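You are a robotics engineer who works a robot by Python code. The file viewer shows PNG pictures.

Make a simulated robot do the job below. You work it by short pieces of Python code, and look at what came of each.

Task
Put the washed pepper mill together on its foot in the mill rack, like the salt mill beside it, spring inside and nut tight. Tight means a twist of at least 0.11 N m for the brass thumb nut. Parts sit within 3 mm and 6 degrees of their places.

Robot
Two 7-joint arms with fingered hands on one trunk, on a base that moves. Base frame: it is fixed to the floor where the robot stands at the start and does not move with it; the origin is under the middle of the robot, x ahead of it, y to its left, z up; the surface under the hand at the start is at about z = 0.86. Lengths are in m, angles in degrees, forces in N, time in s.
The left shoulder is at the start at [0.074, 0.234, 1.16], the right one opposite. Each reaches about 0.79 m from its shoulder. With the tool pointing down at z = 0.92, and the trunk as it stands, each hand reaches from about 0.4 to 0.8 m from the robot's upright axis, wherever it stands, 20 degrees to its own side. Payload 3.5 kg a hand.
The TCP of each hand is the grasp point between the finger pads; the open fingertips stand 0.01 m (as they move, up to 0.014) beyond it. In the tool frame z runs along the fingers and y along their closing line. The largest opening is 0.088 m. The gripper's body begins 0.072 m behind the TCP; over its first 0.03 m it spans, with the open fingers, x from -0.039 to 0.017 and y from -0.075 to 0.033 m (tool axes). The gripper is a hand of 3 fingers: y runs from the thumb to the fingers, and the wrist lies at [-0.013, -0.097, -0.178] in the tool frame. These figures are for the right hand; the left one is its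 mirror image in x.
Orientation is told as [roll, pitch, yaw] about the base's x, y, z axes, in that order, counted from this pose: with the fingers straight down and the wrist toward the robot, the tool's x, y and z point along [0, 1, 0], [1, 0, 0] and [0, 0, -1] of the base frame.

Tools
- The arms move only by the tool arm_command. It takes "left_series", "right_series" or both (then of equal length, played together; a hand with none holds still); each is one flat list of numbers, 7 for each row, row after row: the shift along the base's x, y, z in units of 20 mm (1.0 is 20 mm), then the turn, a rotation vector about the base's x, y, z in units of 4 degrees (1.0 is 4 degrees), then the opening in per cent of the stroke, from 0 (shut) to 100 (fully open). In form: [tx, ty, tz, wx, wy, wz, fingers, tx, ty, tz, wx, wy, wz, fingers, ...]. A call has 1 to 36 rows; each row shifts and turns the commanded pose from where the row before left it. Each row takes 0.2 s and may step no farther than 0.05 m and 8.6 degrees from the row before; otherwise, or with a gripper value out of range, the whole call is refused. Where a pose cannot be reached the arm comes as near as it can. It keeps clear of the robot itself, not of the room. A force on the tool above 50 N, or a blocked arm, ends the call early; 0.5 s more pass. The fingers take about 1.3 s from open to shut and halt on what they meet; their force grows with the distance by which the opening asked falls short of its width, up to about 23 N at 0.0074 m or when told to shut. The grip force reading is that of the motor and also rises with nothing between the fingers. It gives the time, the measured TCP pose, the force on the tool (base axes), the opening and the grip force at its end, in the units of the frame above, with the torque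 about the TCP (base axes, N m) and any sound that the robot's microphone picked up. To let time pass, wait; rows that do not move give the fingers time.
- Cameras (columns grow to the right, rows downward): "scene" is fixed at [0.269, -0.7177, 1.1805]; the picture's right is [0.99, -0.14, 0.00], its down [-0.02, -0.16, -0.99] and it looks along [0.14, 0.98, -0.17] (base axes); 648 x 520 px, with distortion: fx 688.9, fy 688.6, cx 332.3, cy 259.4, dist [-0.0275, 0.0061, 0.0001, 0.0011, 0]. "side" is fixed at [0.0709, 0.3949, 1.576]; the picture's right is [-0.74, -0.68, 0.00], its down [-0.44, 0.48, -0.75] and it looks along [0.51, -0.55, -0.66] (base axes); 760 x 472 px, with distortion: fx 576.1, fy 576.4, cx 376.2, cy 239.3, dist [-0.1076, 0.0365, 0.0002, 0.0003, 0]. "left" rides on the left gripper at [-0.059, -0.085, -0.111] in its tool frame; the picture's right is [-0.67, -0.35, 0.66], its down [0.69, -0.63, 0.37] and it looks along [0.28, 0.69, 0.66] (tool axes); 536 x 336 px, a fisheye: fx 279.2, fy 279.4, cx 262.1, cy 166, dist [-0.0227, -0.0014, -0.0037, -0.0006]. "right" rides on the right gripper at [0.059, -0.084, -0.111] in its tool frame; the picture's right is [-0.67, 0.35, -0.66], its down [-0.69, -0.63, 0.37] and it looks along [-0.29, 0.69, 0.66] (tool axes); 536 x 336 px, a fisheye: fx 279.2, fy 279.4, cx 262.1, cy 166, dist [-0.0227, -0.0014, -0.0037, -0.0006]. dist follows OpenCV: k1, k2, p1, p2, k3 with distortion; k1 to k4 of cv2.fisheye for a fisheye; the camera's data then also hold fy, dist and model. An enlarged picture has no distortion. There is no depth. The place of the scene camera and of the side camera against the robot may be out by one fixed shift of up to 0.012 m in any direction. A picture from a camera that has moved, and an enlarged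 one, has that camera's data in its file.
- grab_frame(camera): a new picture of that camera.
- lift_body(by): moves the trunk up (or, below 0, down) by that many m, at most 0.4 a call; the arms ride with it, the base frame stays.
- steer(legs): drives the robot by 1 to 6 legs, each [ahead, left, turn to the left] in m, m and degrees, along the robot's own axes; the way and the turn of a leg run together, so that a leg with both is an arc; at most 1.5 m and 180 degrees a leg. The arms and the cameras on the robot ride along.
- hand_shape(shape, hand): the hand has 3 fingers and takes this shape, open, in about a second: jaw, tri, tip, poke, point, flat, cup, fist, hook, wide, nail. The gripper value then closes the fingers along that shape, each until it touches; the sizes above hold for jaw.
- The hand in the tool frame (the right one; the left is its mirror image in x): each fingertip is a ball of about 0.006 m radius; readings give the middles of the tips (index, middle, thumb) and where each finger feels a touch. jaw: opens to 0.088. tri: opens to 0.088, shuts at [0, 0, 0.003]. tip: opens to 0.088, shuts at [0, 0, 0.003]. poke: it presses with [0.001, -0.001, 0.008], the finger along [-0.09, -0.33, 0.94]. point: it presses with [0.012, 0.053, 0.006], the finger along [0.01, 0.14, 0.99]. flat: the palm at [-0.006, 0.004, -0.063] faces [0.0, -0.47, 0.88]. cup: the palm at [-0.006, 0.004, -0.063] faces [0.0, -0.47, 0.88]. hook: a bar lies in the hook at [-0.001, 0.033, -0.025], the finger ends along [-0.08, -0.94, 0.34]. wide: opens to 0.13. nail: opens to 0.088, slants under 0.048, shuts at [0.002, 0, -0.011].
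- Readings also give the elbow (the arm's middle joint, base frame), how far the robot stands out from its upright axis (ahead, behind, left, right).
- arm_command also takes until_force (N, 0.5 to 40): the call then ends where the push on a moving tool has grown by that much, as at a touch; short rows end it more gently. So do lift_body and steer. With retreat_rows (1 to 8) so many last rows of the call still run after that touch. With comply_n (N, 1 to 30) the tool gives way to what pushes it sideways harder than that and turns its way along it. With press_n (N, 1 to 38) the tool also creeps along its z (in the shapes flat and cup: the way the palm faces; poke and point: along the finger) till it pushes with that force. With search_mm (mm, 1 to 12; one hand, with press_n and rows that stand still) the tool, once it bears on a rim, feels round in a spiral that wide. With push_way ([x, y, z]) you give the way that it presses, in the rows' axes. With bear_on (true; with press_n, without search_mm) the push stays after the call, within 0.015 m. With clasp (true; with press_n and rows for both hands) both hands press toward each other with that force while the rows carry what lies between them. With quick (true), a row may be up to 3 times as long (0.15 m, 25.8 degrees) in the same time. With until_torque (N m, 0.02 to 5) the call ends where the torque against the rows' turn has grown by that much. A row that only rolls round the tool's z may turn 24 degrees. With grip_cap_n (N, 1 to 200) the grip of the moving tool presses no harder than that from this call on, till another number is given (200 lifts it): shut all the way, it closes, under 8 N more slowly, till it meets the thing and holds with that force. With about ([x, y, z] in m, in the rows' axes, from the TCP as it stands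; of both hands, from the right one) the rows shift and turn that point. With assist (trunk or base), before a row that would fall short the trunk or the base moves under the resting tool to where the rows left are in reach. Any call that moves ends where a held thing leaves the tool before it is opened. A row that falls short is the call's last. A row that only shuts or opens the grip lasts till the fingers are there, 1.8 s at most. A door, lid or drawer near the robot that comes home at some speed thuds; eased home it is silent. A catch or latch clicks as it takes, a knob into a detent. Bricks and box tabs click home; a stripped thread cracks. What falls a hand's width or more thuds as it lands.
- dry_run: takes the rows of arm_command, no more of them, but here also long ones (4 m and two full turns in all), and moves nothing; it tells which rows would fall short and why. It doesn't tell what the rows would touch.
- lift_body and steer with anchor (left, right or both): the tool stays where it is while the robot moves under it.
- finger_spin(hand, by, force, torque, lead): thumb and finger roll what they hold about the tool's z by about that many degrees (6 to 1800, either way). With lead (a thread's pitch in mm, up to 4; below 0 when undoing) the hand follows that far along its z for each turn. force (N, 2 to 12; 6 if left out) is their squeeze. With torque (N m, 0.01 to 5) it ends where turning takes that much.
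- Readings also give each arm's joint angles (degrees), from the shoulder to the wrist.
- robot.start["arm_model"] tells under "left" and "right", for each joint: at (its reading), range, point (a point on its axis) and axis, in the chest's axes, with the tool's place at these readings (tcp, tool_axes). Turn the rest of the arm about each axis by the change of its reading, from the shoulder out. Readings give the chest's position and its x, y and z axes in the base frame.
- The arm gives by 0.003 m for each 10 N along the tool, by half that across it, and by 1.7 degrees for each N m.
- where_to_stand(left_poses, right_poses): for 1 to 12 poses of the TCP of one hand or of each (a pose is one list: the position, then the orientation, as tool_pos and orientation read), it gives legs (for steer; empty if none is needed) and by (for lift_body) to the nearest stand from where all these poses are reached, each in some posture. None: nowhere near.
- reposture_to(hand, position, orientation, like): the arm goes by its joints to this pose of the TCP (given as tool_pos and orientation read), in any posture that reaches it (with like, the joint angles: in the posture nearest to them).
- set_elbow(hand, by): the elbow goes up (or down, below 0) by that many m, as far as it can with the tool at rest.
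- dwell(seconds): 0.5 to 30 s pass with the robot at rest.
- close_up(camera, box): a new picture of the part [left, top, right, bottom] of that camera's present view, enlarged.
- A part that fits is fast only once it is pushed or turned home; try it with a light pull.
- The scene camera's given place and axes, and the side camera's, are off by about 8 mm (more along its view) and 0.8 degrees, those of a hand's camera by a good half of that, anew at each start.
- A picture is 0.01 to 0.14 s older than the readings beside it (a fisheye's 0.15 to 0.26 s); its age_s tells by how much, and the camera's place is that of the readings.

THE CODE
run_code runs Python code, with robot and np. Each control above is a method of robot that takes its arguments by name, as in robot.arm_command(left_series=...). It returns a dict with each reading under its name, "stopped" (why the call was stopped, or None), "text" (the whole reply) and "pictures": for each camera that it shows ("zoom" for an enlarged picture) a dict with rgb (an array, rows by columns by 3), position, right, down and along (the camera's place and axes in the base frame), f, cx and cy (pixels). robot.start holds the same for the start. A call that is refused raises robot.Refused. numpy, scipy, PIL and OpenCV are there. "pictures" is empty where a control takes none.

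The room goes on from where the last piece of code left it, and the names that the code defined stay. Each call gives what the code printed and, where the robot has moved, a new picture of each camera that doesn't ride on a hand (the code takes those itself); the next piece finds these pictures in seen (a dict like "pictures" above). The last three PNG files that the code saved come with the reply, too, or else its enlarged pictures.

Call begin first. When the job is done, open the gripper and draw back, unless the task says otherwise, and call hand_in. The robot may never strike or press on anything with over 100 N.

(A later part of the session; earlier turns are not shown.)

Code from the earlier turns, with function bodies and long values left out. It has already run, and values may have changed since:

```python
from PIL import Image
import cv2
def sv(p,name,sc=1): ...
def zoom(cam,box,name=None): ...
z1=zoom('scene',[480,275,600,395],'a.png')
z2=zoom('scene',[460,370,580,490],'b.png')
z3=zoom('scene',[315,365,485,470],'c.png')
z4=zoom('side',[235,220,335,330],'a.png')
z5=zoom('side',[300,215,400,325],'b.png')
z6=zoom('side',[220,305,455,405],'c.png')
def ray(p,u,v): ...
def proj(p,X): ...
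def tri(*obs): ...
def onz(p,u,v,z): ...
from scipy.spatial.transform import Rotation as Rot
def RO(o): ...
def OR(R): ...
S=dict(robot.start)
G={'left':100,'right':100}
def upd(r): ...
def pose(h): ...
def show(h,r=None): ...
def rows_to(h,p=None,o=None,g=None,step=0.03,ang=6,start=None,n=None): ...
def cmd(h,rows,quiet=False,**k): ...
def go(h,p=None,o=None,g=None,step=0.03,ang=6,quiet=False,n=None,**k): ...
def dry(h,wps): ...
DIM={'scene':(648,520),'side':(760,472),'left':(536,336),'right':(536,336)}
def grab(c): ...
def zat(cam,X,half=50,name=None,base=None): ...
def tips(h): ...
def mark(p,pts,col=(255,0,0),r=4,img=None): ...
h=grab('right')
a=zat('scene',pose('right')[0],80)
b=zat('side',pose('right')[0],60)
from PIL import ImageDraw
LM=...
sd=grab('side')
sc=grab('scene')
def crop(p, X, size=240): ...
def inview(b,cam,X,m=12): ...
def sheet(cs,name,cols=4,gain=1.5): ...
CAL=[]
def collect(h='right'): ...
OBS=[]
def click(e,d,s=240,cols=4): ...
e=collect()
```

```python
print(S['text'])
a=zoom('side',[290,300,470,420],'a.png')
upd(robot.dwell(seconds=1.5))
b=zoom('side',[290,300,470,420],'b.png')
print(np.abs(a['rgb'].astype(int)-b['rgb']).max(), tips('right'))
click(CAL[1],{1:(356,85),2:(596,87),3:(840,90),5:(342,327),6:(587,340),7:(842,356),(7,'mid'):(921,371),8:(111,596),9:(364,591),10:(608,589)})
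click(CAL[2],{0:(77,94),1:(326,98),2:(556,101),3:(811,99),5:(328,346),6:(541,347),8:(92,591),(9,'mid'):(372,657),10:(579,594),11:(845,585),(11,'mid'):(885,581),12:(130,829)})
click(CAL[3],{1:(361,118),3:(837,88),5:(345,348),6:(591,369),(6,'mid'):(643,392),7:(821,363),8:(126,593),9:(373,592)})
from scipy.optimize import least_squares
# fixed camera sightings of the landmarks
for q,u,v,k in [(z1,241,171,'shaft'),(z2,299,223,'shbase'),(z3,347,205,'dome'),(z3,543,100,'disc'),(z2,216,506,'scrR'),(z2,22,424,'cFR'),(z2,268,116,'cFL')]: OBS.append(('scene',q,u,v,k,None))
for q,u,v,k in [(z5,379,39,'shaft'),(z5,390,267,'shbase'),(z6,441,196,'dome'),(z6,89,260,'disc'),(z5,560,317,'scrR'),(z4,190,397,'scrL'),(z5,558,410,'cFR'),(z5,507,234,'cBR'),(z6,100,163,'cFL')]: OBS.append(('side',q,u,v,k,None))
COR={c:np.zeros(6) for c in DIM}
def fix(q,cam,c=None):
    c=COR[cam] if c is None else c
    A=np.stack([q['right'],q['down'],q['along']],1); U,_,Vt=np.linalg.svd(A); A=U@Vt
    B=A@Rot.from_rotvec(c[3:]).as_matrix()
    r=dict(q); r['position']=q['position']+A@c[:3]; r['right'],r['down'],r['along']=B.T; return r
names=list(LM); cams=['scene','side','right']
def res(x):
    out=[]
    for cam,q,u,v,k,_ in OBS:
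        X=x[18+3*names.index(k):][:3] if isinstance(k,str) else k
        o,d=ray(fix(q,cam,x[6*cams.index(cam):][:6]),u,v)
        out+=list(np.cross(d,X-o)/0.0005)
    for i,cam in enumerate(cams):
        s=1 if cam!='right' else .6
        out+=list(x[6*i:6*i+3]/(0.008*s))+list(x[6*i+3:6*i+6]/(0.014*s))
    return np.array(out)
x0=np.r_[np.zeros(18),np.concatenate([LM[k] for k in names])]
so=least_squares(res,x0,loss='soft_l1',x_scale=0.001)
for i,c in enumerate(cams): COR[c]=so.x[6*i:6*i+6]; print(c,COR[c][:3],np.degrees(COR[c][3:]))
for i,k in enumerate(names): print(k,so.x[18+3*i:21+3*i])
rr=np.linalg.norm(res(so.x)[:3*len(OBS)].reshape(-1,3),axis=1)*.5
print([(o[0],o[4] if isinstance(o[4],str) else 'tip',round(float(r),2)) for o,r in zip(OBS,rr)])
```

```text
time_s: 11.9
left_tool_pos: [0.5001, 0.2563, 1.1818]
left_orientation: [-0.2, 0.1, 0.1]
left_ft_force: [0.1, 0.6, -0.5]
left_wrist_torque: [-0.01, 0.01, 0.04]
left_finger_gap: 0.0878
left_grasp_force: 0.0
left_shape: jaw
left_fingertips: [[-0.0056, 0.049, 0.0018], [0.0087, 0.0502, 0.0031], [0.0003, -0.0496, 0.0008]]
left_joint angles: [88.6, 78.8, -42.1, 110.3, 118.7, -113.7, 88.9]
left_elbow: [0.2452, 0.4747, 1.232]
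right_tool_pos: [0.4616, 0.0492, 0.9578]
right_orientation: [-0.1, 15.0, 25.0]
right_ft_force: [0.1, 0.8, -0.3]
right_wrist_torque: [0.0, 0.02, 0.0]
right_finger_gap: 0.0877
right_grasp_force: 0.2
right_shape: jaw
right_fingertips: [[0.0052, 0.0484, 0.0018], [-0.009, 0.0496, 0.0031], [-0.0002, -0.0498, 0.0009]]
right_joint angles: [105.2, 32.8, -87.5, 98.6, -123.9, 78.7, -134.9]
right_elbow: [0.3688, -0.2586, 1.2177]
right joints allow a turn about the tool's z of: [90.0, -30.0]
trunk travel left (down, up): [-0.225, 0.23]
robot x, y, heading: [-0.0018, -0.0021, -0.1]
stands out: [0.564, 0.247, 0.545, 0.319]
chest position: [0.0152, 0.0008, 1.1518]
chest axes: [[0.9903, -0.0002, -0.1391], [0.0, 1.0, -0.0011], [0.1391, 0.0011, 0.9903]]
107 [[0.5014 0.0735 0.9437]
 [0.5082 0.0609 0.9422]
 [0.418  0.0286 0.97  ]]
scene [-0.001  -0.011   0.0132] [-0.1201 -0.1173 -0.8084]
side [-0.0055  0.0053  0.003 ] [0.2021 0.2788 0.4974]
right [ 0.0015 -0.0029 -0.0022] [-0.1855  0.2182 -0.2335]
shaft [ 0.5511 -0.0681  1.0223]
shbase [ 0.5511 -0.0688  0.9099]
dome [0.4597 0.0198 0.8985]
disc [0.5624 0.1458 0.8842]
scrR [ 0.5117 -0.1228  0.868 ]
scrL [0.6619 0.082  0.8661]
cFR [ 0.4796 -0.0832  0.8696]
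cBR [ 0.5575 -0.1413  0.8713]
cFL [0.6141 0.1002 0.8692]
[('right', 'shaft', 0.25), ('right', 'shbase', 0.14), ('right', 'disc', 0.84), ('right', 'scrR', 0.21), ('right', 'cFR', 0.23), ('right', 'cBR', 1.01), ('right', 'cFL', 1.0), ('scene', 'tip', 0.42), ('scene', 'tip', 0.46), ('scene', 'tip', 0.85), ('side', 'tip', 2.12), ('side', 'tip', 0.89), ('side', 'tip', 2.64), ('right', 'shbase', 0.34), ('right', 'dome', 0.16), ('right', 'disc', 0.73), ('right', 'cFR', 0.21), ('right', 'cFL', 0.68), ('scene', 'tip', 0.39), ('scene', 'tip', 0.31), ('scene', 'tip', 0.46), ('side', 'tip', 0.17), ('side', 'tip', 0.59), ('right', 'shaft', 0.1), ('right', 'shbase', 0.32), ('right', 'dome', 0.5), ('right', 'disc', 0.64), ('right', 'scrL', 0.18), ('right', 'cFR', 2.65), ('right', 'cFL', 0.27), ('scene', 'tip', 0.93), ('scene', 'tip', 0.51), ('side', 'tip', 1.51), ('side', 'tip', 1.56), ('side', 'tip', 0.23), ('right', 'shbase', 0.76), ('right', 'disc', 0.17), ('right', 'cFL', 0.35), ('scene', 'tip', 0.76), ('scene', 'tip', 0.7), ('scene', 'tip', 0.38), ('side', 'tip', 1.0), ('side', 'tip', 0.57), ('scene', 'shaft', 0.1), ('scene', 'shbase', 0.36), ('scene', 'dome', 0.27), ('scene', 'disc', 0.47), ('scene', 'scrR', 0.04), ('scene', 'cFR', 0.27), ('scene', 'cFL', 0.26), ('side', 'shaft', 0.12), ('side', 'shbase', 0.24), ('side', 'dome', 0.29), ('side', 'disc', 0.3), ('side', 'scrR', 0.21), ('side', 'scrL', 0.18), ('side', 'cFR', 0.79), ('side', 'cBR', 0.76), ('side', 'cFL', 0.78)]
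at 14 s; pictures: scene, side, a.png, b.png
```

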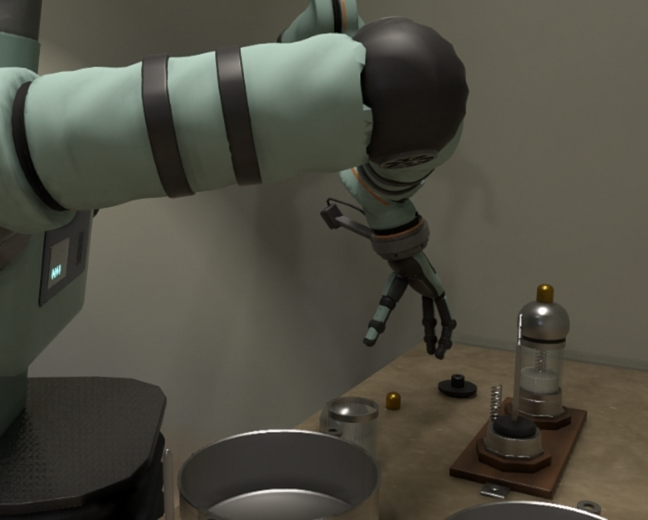

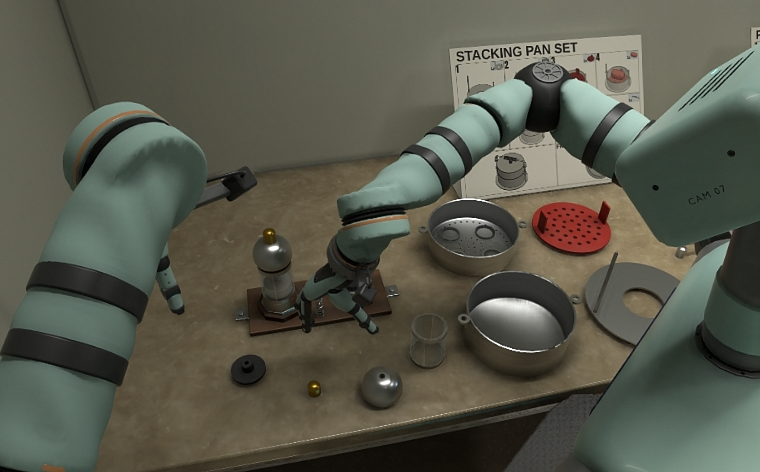

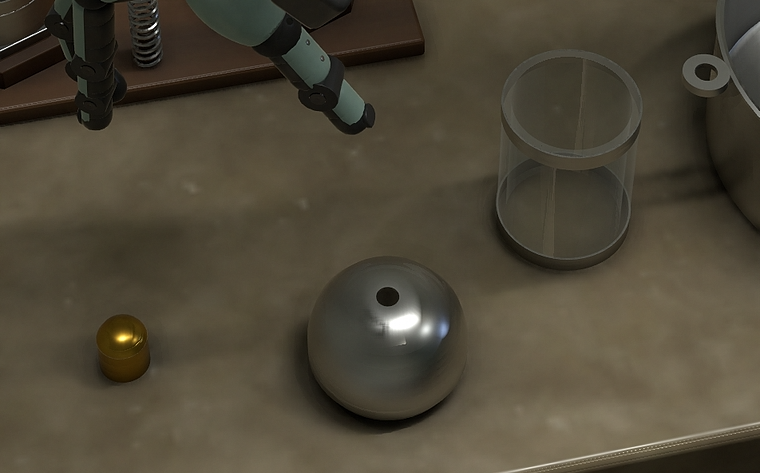

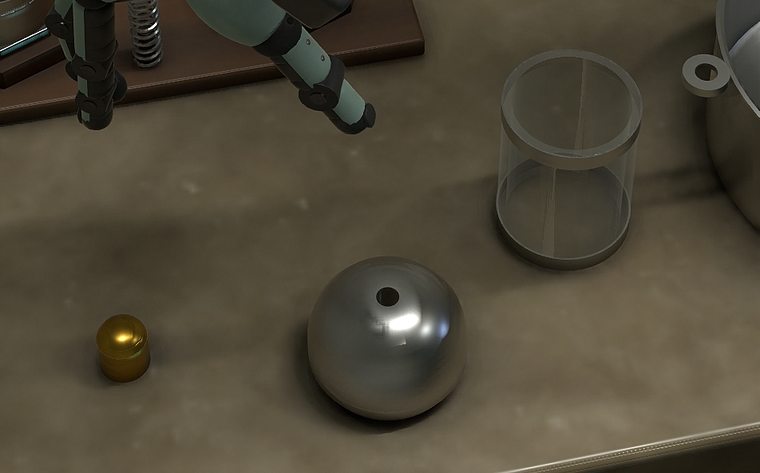

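```python
show('right')
F=lambda q,c: fix(q,c)
Z1,Z2,Z3=[fix(q,'scene') for q in(z1,z2,z3)]; Z4,Z5,Z6=[fix(q,'side') for q in(z4,z5,z6)]
print('shaft top',tri((Z1,241,170),(Z5,379,38)))
print('shaft shoulder',tri((Z1,232,301),(Z5,383,107)))
print('salt nut top',tri((Z1,346,42),(Z4,313,42)))
print('spring top',tri((Z2,221,72),(Z5,243,336)))
print('nut top',tri((Z3,297,163),(Z6,306,325)))
print('glass top',tri((Z3,143,216),(Z6,676,141)))
print('dome now',onz(fix(b,'side'),388,296,0.8985))
def circ(c,r,n=48,R=None):
    t=np.linspace(0,2*np.pi,n,endpoint=False); P=np.stack([r*np.cos(t),r*np.sin(t),0*t],1)
    return np.array(c)+(P if R is None else P@R.T)
def over(p,curves,col=(255,0,0),img=None,gain=1.3):
    im=(255*np.clip((p['rgb']/255.)**(1/gain),0,1)).astype(np.uint8) if img is None else img
    for c in curves:
        for uv in np.atleast_2d(proj(p,c)):
            if np.all(np.abs(uv)<5000): cv2.circle(im,(int(round(uv[0])),int(round(uv[1]))),1,col,-1)
    return im
# heights on the salt mill, along its axis, from the scene camera
def zon(p,u,v,xy,r=0):
    o,d=ray(p,u,v); w=np.array(xy)-o[:2]; t=(np.linalg.norm(w)-r)/np.linalg.norm(d[:2]); return round(float(o[2]+t*d[2]),4)
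def wid(p,u1,v1,u2,v2,X):
    o,d1=ray(p,u1,v1);o,d2=ray(p,u2,v2); return round(float(np.arccos(d1@d2)*np.linalg.norm(np.array(X)-o)),4)
sm=tri((Z1,346,42),(Z4,313,42))[0]
print('dia dome',wid(Z1,223,205,453,212,[sm[0],sm[1],.99]),'nut',wid(Z1,308,90,382,92,sm),'glass ring',wid(Z3,44,220,243,222,[.385,-.06,.93]),'disc',wid(Z3,468,142,617,147,[.5624,.1458,.87]),'hub',wid(Z3,518,115,569,117,[.5624,.1458,.88]),'spring',wid(Z2,196,120,243,122,[.558,0,.91]),'thread',wid(Z1,227,240,246,241,[.551,-.068,1.0]),'burr',wid(Z2,206,232,392,242,[.551,-.068,.91]),'foot',wid(Z2,184,255,412,272,[.551,-.068,.90]))
print('salt: nut bottom',zon(Z1,343,121,sm[:2],.009),'dome bottom',zon(Z1,335,280,sm[:2],.026),'disc bottom',zon(Z1,334,298,sm[:2],.026),'ring bottom',zon(Z1,333,324,sm[:2],.026),'glass bottom',zon(Z2,400,137,sm[:2],.026),'lower ring top',zon(Z2,400,110,sm[:2],.026))
print('foot top',zon(Z2,295,302,[.551,-.0685],.026),'burr top',zon(Z2,297,258,[.551,-.0685],.02))
print('disc: flange top',zon(Z3,542,166,[.5624,.1458],.026),'flange bottom',zon(Z3,542,178,[.5624,.1458],.026),'bottom',zon(Z3,542,186,[.5624,.1458],.021),'hub base',zon(Z3,542,146,[.5624,.1458],.009))
print('dome bottom',zon(Z3,343,361,[.4597,.0198],.026))
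print('spring bottom',onz(Z5,252,428,0.8705))
```

```text
right t 13.9 p [0.4617 0.0492 0.958 ] o [-0.1, 15.0, 25.0] F [0.6, 0.3, -0.5] T [0.01, 0.02, 0.01] gap 0.0877 gf 0.1 stop None
shaft top (array([ 0.5512, -0.068 ,  1.0226]), [0.0001, 0.0001])
shaft shoulder (array([ 0.5508, -0.068 ,  0.9911]), [0.0001, 0.0001])
salt nut top (array([0.6212, 0.0284, 1.032 ]), [0.0004, 0.0004])
spring top (array([0.5578, 0.0009, 0.9216]), [0.0, 0.0])
nut top (array([0.464 , 0.1026, 0.8808]), [0.0003, 0.0003])
glass top (array([ 0.3843, -0.0569,  0.9287]), [0.0001, 0.0001])
dome now [0.3922 0.0374 0.8985]
dia dome 0.0589 nut 0.0188 glass ring 0.0521 disc 0.0516 hub 0.0176 spring 0.012 thread 0.0043 burr 0.0429 foot 0.0527
salt: nut bottom 1.0122 dome bottom 0.9735 disc bottom 0.9686 ring bottom 0.9616 glass bottom 0.9001 lower ring top 0.9076
foot top 0.9007 burr top 0.9089
disc: flange top 0.8692 flange bottom 0.8649 bottom 0.8601 hub base 0.8702
dome bottom 0.861
spring bottom [0.5588 0.0002 0.8705]
at 14 s; pictures: none, as the robot has not moved
```

```python
CMD={'right':(np.array([0.462,0.0498,0.958]),pose('right')[1]),'left':pose('left')}
def cam(c,X,half=50,name=None):
    b=grab(c); bf=fix(b,c); u,v=proj(bf,X); W,H=DIM[c]; hw=half*W/H
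    box=[int(round(max(0,u-hw))),int(round(max(0,v-half))),int(round(min(W,u+hw))),int(round(min(H,v+half)))]
    q=fix(zoom(c,box),c)
    if name: sv(over(q,[]),name)
    return q
def hold(h,n=3,g=None,**k): return cmd(h,[[0,0,0,0,0,0,G[h] if g is None else g]]*n,**k)
go('right',[0.47,-0.03,1.07],[0,0,0],g=14); hold('right',2)
print(S['right_fingertips'])
p=pose('right')[0]
q1=cam('scene',p+[0,0,0.04],80); h1=grab('right')
upd(robot.hand_shape(shape='tip',hand='right')); G['right']=100
hold('right',1,g=14); hold('right',2); print(S['right_fingertips'])
q2=cam('scene',p+[0,0,0.04],80); h2=grab('right')
sv(np.hstack([over(q1,[]),over(q2,[])]),'a.png'); sv(np.hstack([h1['rgb'],h2['rgb']]),'b.png')
dry('right',[([0.558,0.0,1.07],[0,0,-37]),([0.558,0.0,0.91],[0,0,-37]),([0.551,-0.068,1.08],[0,0,-37]),([0.551,-0.068,0.96],[0,0,-37])])
```

```text
right t 15.4 p [ 0.4701 -0.0283  1.0702] o [0.3, 0.4, -0.2] F [-0.3, 0.2, 0.3] T [0.01, -0.01, -0.02] gap 0.0138 gf 0.0 stop None
right t 15.9 p [ 0.47   -0.028   1.0701] o [0.2, 0.4, -0.1] F [1.0, 0.2, 0.3] T [0.0, 0.0, -0.02] gap 0.0113 gf 0.0 stop None
[[0.0049, 0.0121, 0.004], [-0.0088, 0.0124, 0.0043], [-0.0001, -0.0133, 0.0028]]
right t 18.9 p [ 0.4702 -0.0279  1.0699] o [0.2, 0.4, 0.0] F [-0.2, 0.3, -0.1] T [-0.01, -0.04, -0.01] gap 0.0118 gf 0.0 stop None
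right t 19.4 p [ 0.4701 -0.0279  1.0699] o [0.2, 0.4, 0.0] F [0.3, 0.2, 0.6] T [0.04, 0.03, 0.01] gap 0.0122 gf 0.2 stop None
[[0.0008, 0.0122, 0.0029], [-0.0077, -0.003, -0.0395], [-0.0004, -0.0116, 0.0021]]
every row is in reach
right fingertips at the last pose, as now bent (base frame): [[0.561, -0.076, 0.958], [0.544, -0.073, 1.001], [0.541, -0.063, 0.959]]
at 19 s; pictures: scene, side, a.png, b.png
```

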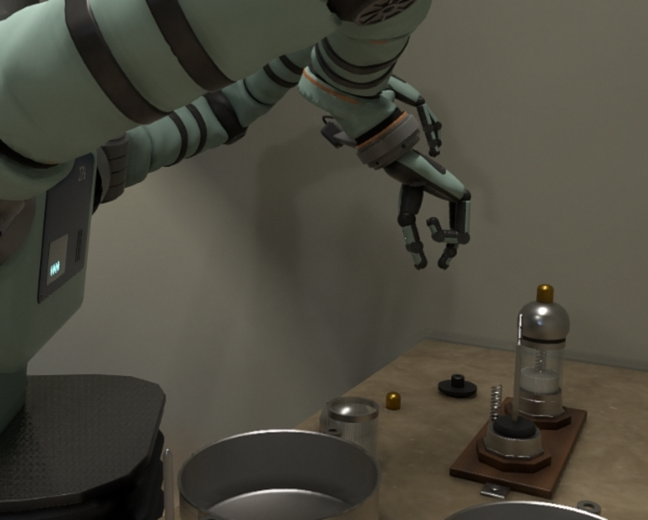

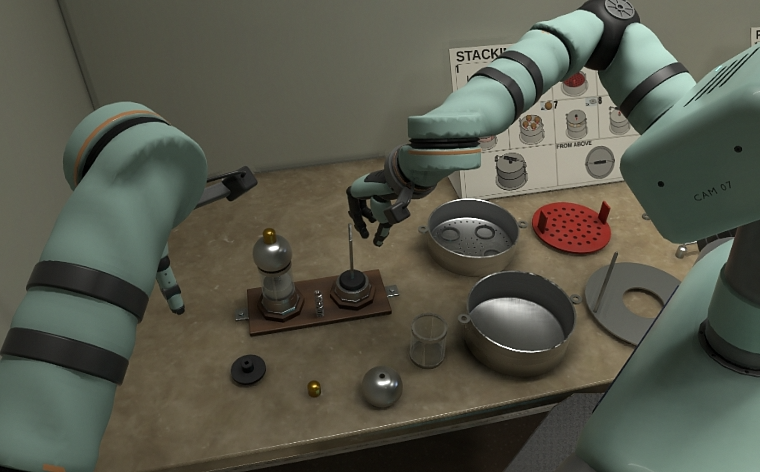

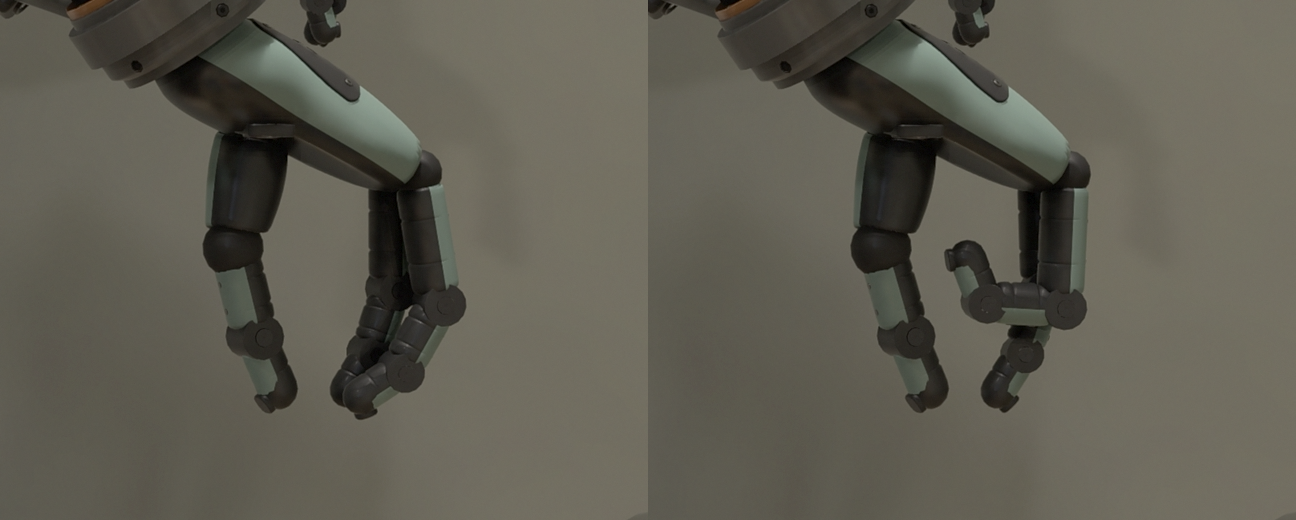

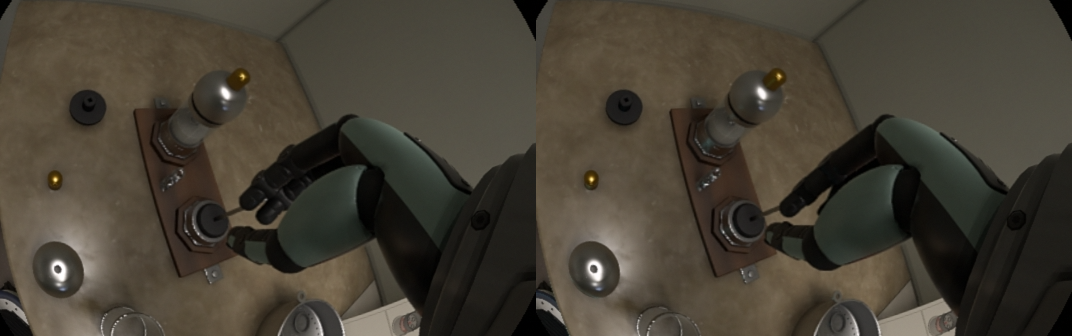

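```python
upd(robot.hand_shape(shape='jaw',hand='right')); G['right']=100
def fine(h,p,o,tol=0.0004,it=3,**k):
    go(h,p,o,quiet=True,**k); 
    if S['stopped']: show(h); return
    for i in range(it):
        hold(h,1,quiet=True)
        e=np.array(p)-pose(h)[0]; a=np.degrees(Rot.from_matrix((RO(o) if np.ndim(o)==1 else o)@pose(h)[1].T).magnitude())
        if np.linalg.norm(e)<tol and a<0.35: break
        go(h,p,o,quiet=True)
    show(h)
SPR=np.array([0.5582,0.0006,0.9216]); SH=np.array([0.5511,-0.0683,1.0223])
oS=[0,0,-37]
def tcp_for(X,o,off): return np.array(X)-RO(o)@np.array(off)
go('right',[0.52,0.0,1.07],oS,g=32)
pS=tcp_for([SPR[0],SPR[1],0.9125],oS,[-0.0015,0.0007,0.0035]); print(pS)
go('right',[pS[0]-0.008,pS[1]+0.006,1.05],oS)
fine('right',[pS[0],pS[1],0.965],oS,step=0.015)
line=lambda xy,z0,z1,n=25: np.array([[xy[0],xy[1],z] for z in np.linspace(z0,z1,n)])
def views(X,curves=(),hs=45,hd=40,hh=50,h='right'):
    qs=cam('scene',X,hs); qd=cam('side',X,hd); qh=cam(h,X,hh)
    sv(over(qs,curves),'a.png'); sv(over(qd,curves),'b.png'); sv(over(qh,curves),'c.png',1.5)
    return qs,qd,qh
V=views([SPR[0],SPR[1],0.93],[circ(SPR,0.006,12),tips('right')],hs=60,hd=50)
```

```text
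right t 22.4 p [ 0.5196 -0.0015  1.0698] o [-0.1, -0.4, -37.3] F [0.0, 0.6, -0.8] T [-0.02, -0.02, -0.01] gap 0.0263 gf 0.1 stop None
[0.5585 0.0022 0.916 ]
right t 23.2 p [0.5506 0.0089 1.0502] o [0.0, 0.2, -36.9] F [-0.3, 0.0, -0.2] T [-0.06, -0.01, -0.02] gap 0.0263 gf 0.0 stop None
right t 27.3 p [0.559  0.0018 0.9652] o [0.3, 0.0, -36.8] F [-0.6, -0.2, 0.6] T [0.02, -0.03, 0.0] gap 0.0263 gf 0.1 stop None
at 27 s; pictures: scene, side, a.png, b.png, c.png
```

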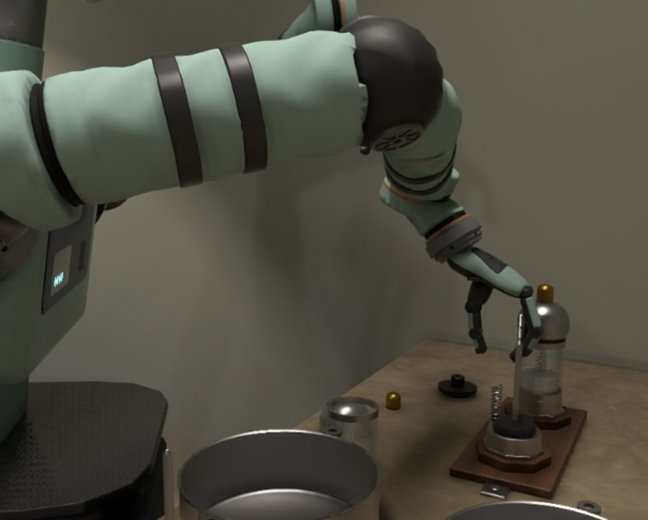

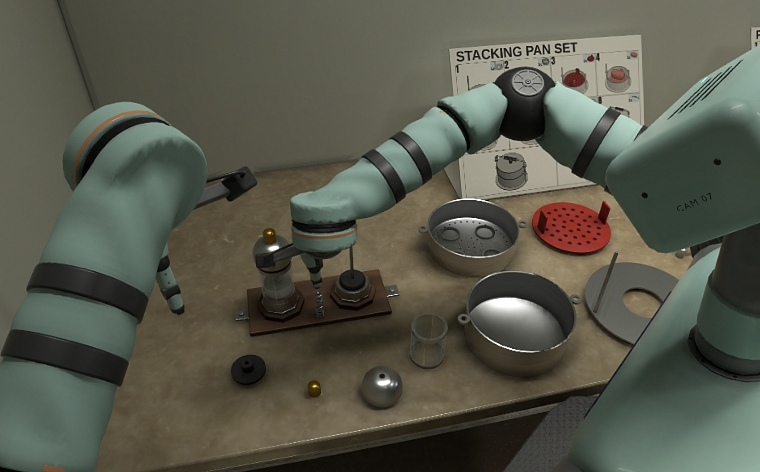

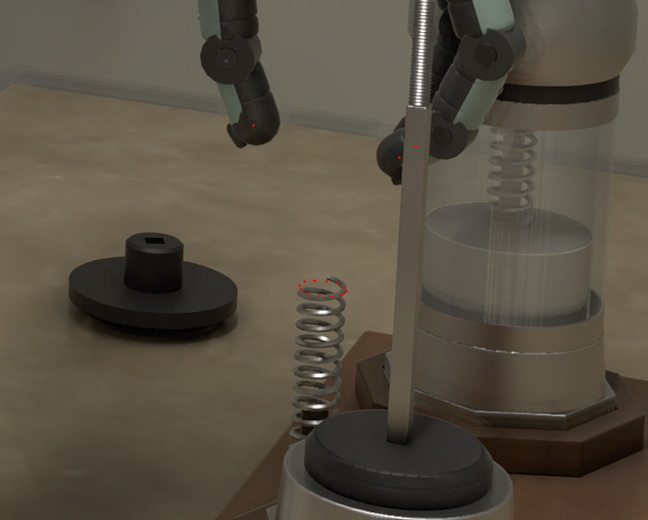

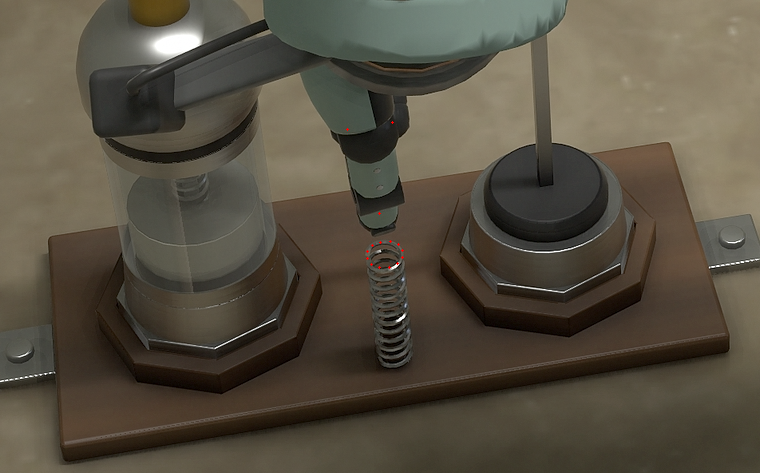

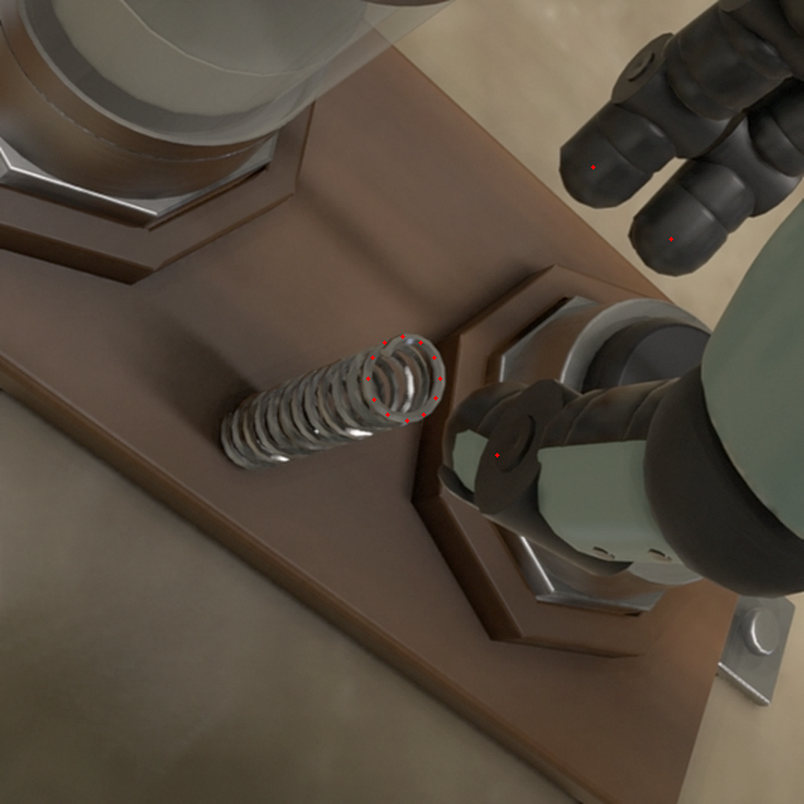

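```python
go('right',pS,oS,step=0.01,until_force=4)
fine('right',pS,oS,it=2)
hold('right',1,g=0,grip_cap_n=6); hold('right',3); print(S['text'][S['text'].find('right_tool'):])
V=views([SPR[0],SPR[1],0.905],[circ(SPR,0.006,12),tips('right')],hs=50,hd=45)
```

```text
right t 29.6 p [0.5576 0.0017 0.9173] o [0.4, 0.0, -37.0] F [0.1, 0.2, -0.5] T [0.01, -0.02, 0.03] gap 0.0263 gf 0.1 stop None
right t 32.5 p [0.5595 0.004  0.9176] o [-0.1, 0.2, -36.9] F [-0.3, 0.4, 0.9] T [-0.01, -0.07, -0.01] gap 0.0263 gf 0.2 stop None
right t 34.2 p [0.5577 0.0041 0.9168] o [-0.1, 0.1, -36.9] F [-0.3, -0.2, 0.8] T [0.0, 0.02, -0.02] gap 0.0002 gf 4.6 stop None
right t 35.0 p [0.5577 0.0041 0.9167] o [-0.1, 0.1, -36.9] F [0.6, 0.1, 0.8] T [0.03, 0.03, -0.03] gap 0.0002 gf 5.7 stop None
right_tool_pos: [0.5577, 0.0041, 0.9167]
right_orientation: [-0.1, 0.1, -36.9]
right_ft_force: [0.6, 0.1, 0.8]
right_mean force: [0.29, -0.17, 0.63]
right_wrist_torque: [0.03, 0.03, -0.03]
right_finger_gap: 0.0002
right_grasp_force: 5.7
right_shape: jaw
right_fingertips: [[0.005, -0.001, 0.0023], [-0.0088, 0.0099, 0.0041], [0.0017, -0.0084, 0.0022]]
right_touch: [[0.0009, -0.0015, 0.0029], [-0.0083, 0.0061, 0.0043], [-0.0021, -0.0042, 0.0033]]
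right_joint angles: [105.8, 21.0, -97.8, 78.3, -141.9, 102.0, -91.6]
right_elbow: [0.3751, -0.2009, 1.1983]
right joints allow a turn about the tool's z of: [60.0, -90.0]
trunk travel left (down, up): [-0.225, 0.23]
robot x, y, heading: [-0.0018, -0.0021, -0.1]
stands out: [0.595, 0.247, 0.545, 0.298]
chest position: [0.0159, 0.0008, 1.1479]
chest axes: [[0.9899, -0.0002, -0.1419], [0.0, 1.0, -0.0013], [0.1419, 0.0013, 0.9899]]
at 35 s; pictures: scene, side, a.png, b.png, c.png
```

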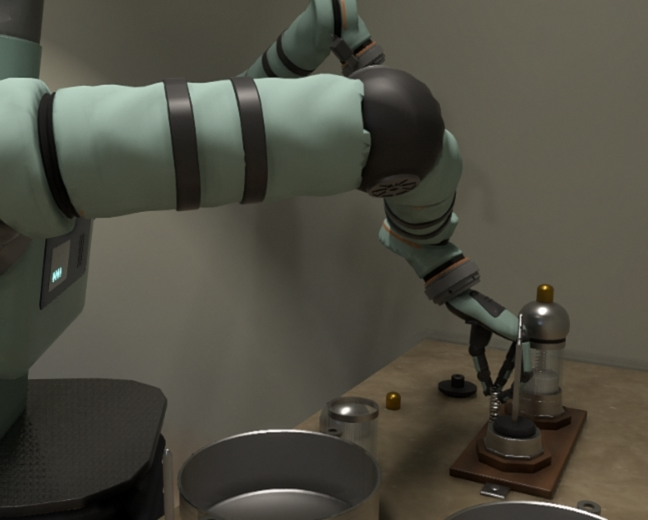

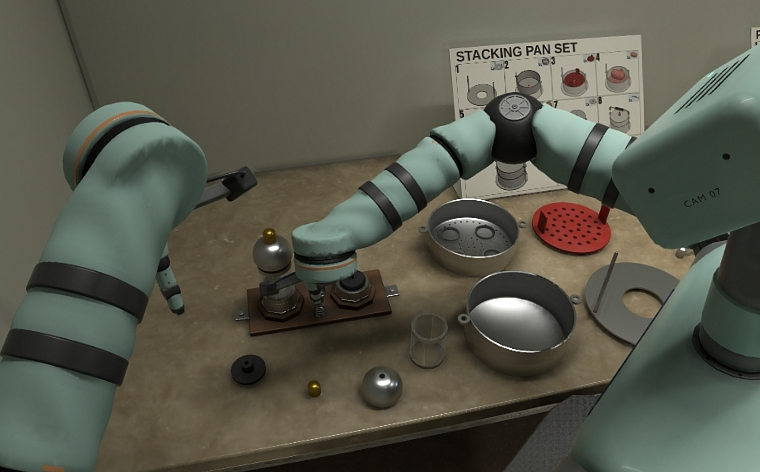

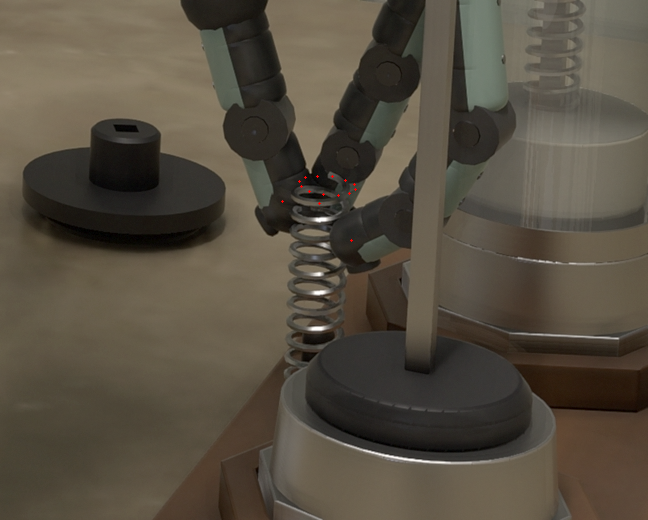

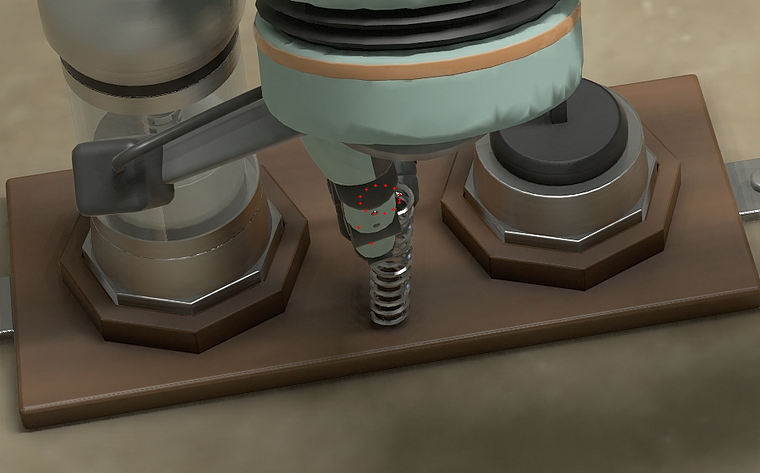

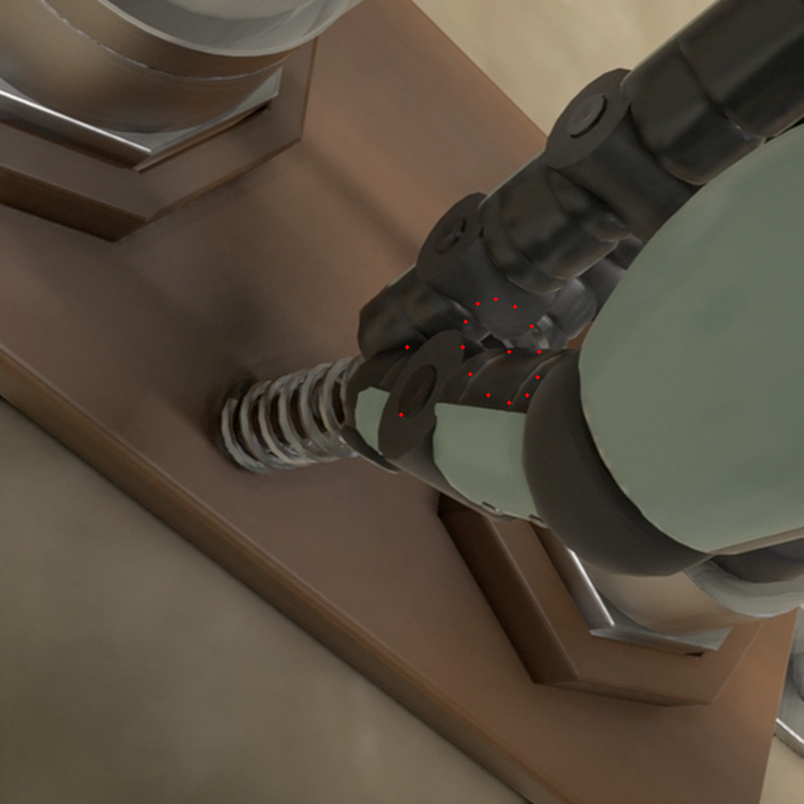

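```python
hold('right',1,g=12);hold('right',1,g=32); hold('right',2)
go('right',pose('right')[0]+[0,0,0.05],None,step=0.015)
hold('right',2)
p0=pose('right')[0]
for d in ([1,0,0],[1,0,0],[1,0,0],[-1,0,0],[-1,0,0],[-1,0,0],[0,-1,0],[0,-1,0],[0,-1,0],[0,1,0],[0,1,0],[0,0,1],[0,0,1],[0,0,-1],[0,0,-1]):
    cmd('right',[list(np.array(d)*0.001/0.02)+[0,0,0,32]],quiet=True); a=pose('right')[0]-p0
    upd(robot.dwell(seconds=0.6)); print(d,a*1000,(pose('right')[0]-p0)*1000,S['right_orientation'])
V=views([SPR[0],SPR[1],0.93],[circ(SPR,0.006,12),tips('right')],hs=60,hd=50)
```

```text
right t 36.7 p [0.5577 0.0041 0.9165] o [-0.1, 0.1, -36.9] F [-0.3, -1.2, -0.8] T [-0.01, -0.02, -0.03] gap 0.0095 gf 0.1 stop None
right t 37.6 p [0.5577 0.0042 0.9165] o [-0.1, 0.1, -36.9] F [0.1, -0.4, 0.7] T [-0.02, -0.02, -0.04] gap 0.027 gf 0.1 stop None
right t 38.0 p [0.5578 0.0041 0.9165] o [-0.1, 0.1, -36.9] F [0.3, 0.0, -0.4] T [0.0, 0.03, 0.01] gap 0.0274 gf 0.1 stop None
right t 39.2 p [0.5598 0.0031 0.9652] o [-0.1, 0.1, -36.9] F [0.1, -0.1, -0.4] T [0.0, -0.02, 0.02] gap 0.0274 gf 0.1 stop None
right t 39.7 p [0.5598 0.0034 0.9651] o [-0.1, 0.1, -36.9] F [-0.7, 0.0, -0.2] T [-0.02, -0.02, 0.0] gap 0.0274 gf 0.1 stop None
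[1, 0, 0] [-0.1 -1.1  0.8] [-0.1 -1.1  0.8] [-0.1, 0.1, -36.9]
[1, 0, 0] [2.4 0.  1.9] [2.5 0.  1.9] [-0.1, 0.1, -36.9]
[1, 0, 0] [3.7 0.8 0.3] [3.7 1.  0.8] [-0.1, 0.1, -36.9]
[-1, 0, 0] [ 2.4 -0.7  1.4] [ 2.4 -0.5  0.9] [-0.1, 0.1, -36.9]
[-1, 0, 0] [2.4 0.8 1.3] [2.4 0.8 1.3] [-0.1, 0.1, -36.9]
[-1, 0, 0] [0.7 0.3 0.5] [0.6 0.3 0.5] [-0.1, 0.1, -36.9]
[0, -1, 0] [ 0.  -0.7  1. ] [ 0.  -0.7  1.1] [-0.1, 0.1, -36.9]
[0, -1, 0] [-0.1 -1.   1.8] [ 0.  -1.1  1.8] [-0.1, 0.1, -36.9]
[0, -1, 0] [ 0.  -2.1  1. ] [ 0.1 -2.2  1.1] [-0.1, 0.1, -36.9]
[0, 1, 0] [ 0.1 -2.2  1.1] [ 0.1 -2.2  1.1] [-0.1, 0.1, -36.9]
[0, 1, 0] [ 1.5 -1.2  1. ] [ 1.5 -1.2  0.9] [-0.1, 0.1, -36.9]
[0, 0, 1] [ 1.6 -1.   1.3] [1.3 0.5 1.5] [-0.1, 0.1, -36.9]
[0, 0, 1] [ 0.7 -1.1  3.3] [ 0.7 -1.2  3.2] [-0.1, 0.1, -36.9]
[0, 0, -1] [-0.3 -2.   3.5] [-0.2 -2.1  3.5] [-0.1, 0.1, -36.9]
[0, 0, -1] [-0.6 -2.2  0.8] [-0.6 -2.2  0.8] [-0.1, 0.1, -36.9]
at 56 s; pictures: scene, side, a.png, b.png, c.png
```

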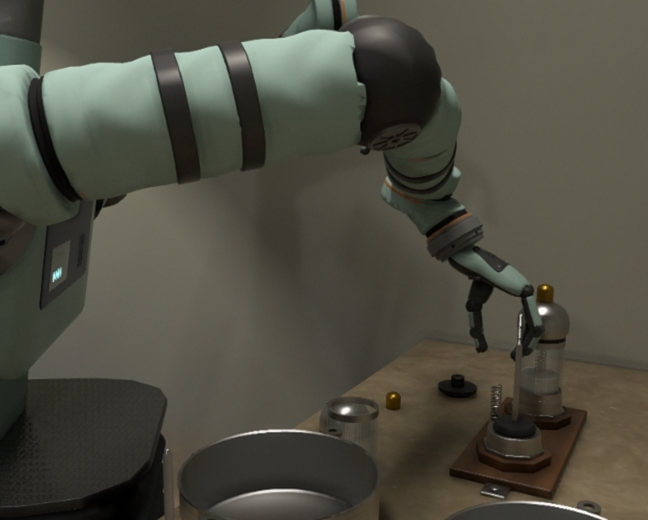

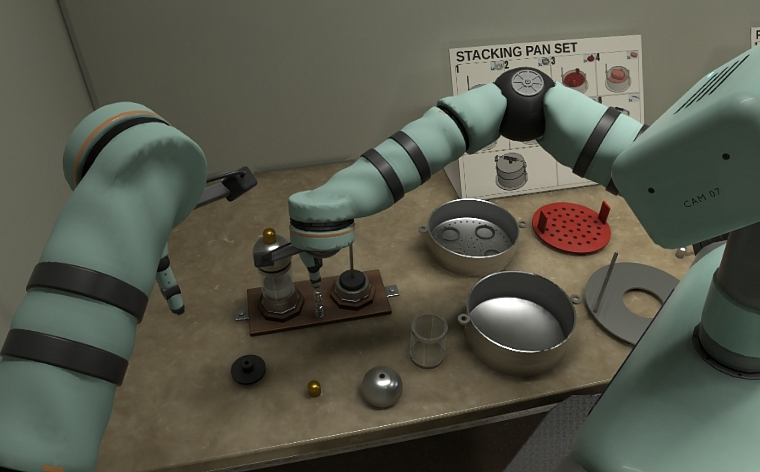

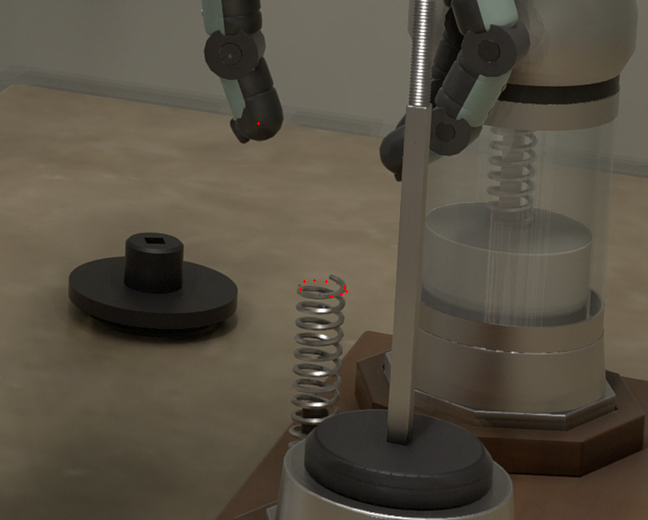

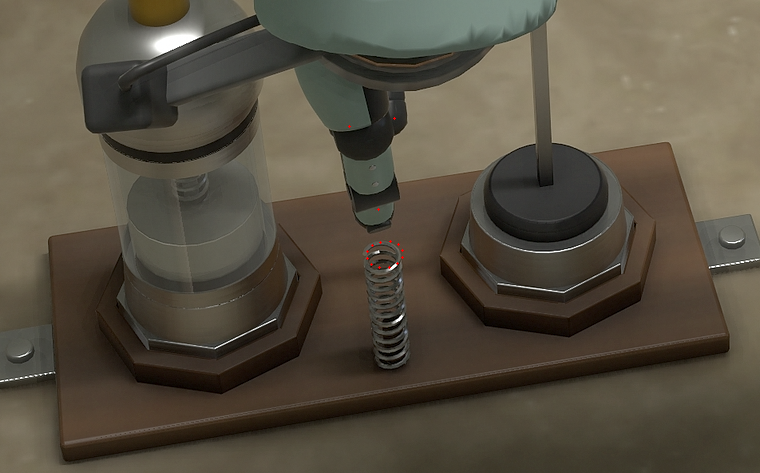

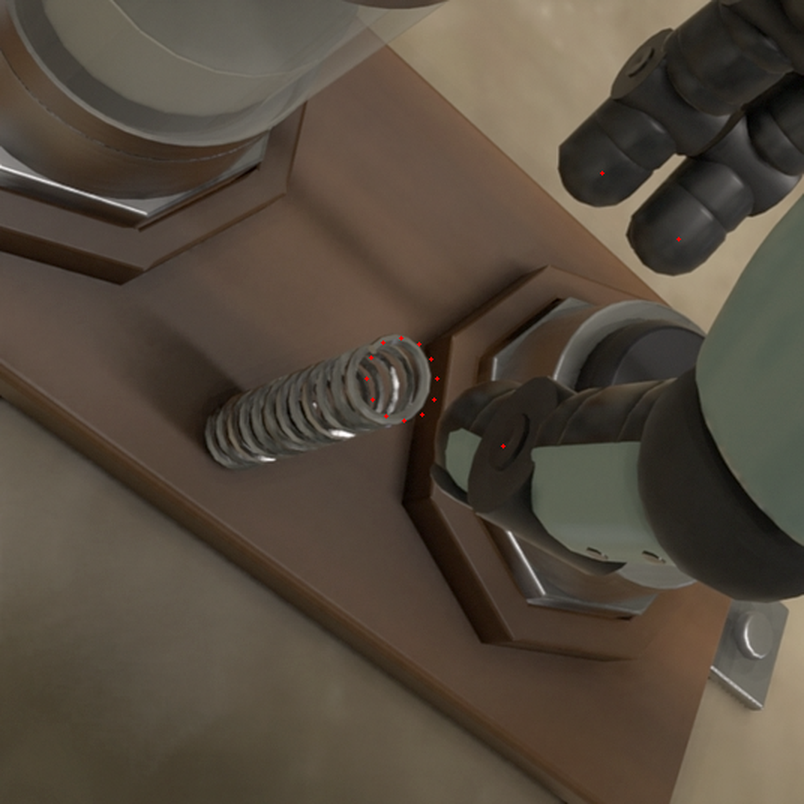

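```python
def raw(h): return np.array(S[h+'_tool_pos'],float),RO(S[h+'_orientation'])
EST={h:dict(p=raw(h)[0],R=raw(h)[1],P=0.6**2,Q=0.2**2,last=raw(h)[0]) for h in('left','right')}
EST['right']['p']=p0+np.array([0.35,0.2,1.15])/1000+np.array([0,-1,0])/1000; EST['right']['P']=0.2**2
def pose(h): return EST[h]['p'].copy(),EST[h]['R'].copy()
def reset(h): EST[h].update(p=raw(h)[0],R=raw(h)[1],P=0.6**2,Q=0.2**2,last=raw(h)[0])
def kal(h,rows):
    E=EST[h]; d=np.sum([r[:3] for r in rows],0)*0.02; a=0
    for r in rows:
        E['R']=Rot.from_rotvec(np.array(r[3:6],float)*4,degrees=True).as_matrix()@E['R']; a+=np.linalg.norm(r[3:6])*4
    E['p']=E['p']+d; E['P']+=(np.linalg.norm(d)*1000*0.003)**2+(0.03**2 if d.any() else 0)+(a*0.01)**2; E['Q']+=(a*0.003)**2+(np.linalg.norm(d)*0.5)**2
    m,Rm=raw(h)
    if np.linalg.norm(m-E['p'])>0.0035 or Rot.from_matrix(Rm@E['R'].T).magnitude()>np.radians(1.3): print('  (pose differs from command by',(m-E['p'])*1000,')'); reset(h); return
    if np.linalg.norm(m-E['last'])>0.0004:
        K=E['P']/(E['P']+0.36); E['p']=E['p']+K*(m-E['p']); E['P']*=1-K; E['last']=m
        if a>0 or np.linalg.norm(d)>0.008:
            K=E['Q']/(E['Q']+0.04); E['R']=Rot.from_rotvec(K*Rot.from_matrix(Rm@E['R'].T).as_rotvec()).as_matrix()@E['R']; E['Q']*=1-K
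def show(h,r=None):
    print(h,'t',S['time_s'],'est',EST[h]['p'],OR(EST[h]['R']).round(1),'raw',np.array(S[h+'_tool_pos']),'F',S.get(h+'_mean force') or S[h+'_ft_force'],'T',S[h+'_wrist_torque'],'gap',S[h+'_finger_gap'],'gf',S[h+'_grasp_force'],'stop',S.get('stopped'),[ (k,v) for k,v in S.items() if 'sound' in k or 'heard' in k])
def upd(r):
    if 'time_s' in r and 'right_tool_pos' in r: S.clear()
    for k,v in r.items():
        if k!='pictures': S[k]=v
    return r
def cmd(h,rows,quiet=False,**k):
    r=None
    for i in range(0,len(rows),36):
        rr=rows[i:i+36]
        r=upd(robot.arm_command(**{h+'_series':[float(x) for row in rr for x in row]},**k))
        G[h]=rr[-1][6]
        if r['stopped'] or any(x in k for x in('press_n','comply_n','about','search_mm')): reset(h)
        else: kal(h,rr)
        if r['stopped']: break
    if not quiet: show(h)
    return r
def tips(h):
    p,R=pose(h); return p+np.array(S[h+'_fingertips'])@R.T
def fixh(q,c):
    q=fix(q,c)
    if c in('left','right'):
        m,Rm=raw(c); p,R=pose(c); D=R@Rm.T
        q['position']=p+D@(q['position']-m)
        for k in('right','down','along'): q[k]=D@q[k]
    return q
def cam(c,X,half=50,name=None):
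    bf=fixh(grab(c),c); u,v=proj(bf,X); W,H=DIM[c]; hw=half*(W/H if c in('scene','side') else 1)
    box=[int(round(max(0,u-hw))),int(round(max(0,v-half))),int(round(min(W,u+hw))),int(round(min(H,v+half)))]
    q=fixh(zoom(c,box),c)
    if name: sv(over(q,[]),name)
    return q
# check true motion with the fixed camera
T0=tips('right')[2]+[0,0,0.008]
ref=cam('scene',T0,44); u,v=proj(ref,T0).astype(int); tpl=cv2.cvtColor(ref['rgb'],cv2.COLOR_RGB2GRAY)[v-70:v+70,u-60:u+60]
mmpx=np.linalg.norm(T0-ref['position'])/ref['f']*1000
for d in ([.5,0,0],[.5,0,0],[.5,0,0],[-.5,0,0],[-.5,0,0],[-.5,0,0],[0,0,1],[0,0,-1]):
    cmd('right',[list(np.array(d)*0.001/0.02)+[0,0,0,32]],quiet=True); upd(robot.dwell(seconds=0.5))
    q=cam('scene',T0,44); m=cv2.matchTemplate(cv2.cvtColor(q['rgb'],cv2.COLOR_RGB2GRAY),tpl,cv2.TM_CCOEFF_NORMED); y,x=np.unravel_index(m.argmax(),m.shape)
    print(d,round((x-(u-60))*mmpx,2),round(-(y-(v-70))*mmpx,2),raw('right')[0]*1000,pose('right')[0]*1000)
V=views([SPR[0],SPR[1],0.93],[circ(SPR,0.006,12),tips('right')],hs=60,hd=50)
```

```text
[0.5, 0, 0] 0.99 -0.59 [560.9   2.9 965.7] [560.6857   2.6204 966.1939]
[0.5, 0, 0] 0.99 -0.59 [560.9   2.9 965.6] [561.1857   2.6204 966.1939]
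[0.5, 0, 0] 1.97 0.0 [560.6   2.7 966.8] [561.5807   2.6281 966.2428]
[-0.5, 0, 0] 1.38 -0.39 [560.5   3.1 964.7] [561.0807   2.6281 966.2428]
[-0.5, 0, 0] 1.18 -0.2 [561.6   1.9 966.3] [560.6748   2.5609 966.2481]
[-0.5, 0, 0] 0.2 0.2 [559.5   3.2 965.5] [560.1077   2.6249 966.1833]
[0, 0, 1] 0.39 0.39 [560.    2.5 967.1] [560.0907   2.6229 967.1683]
[0, 0, -1] 0.39 0.39 [560.2   3.  967. ] [560.0992   2.6522 966.2408]
at 63 s; pictures: scene, side, a.png, b.png, c.png
```

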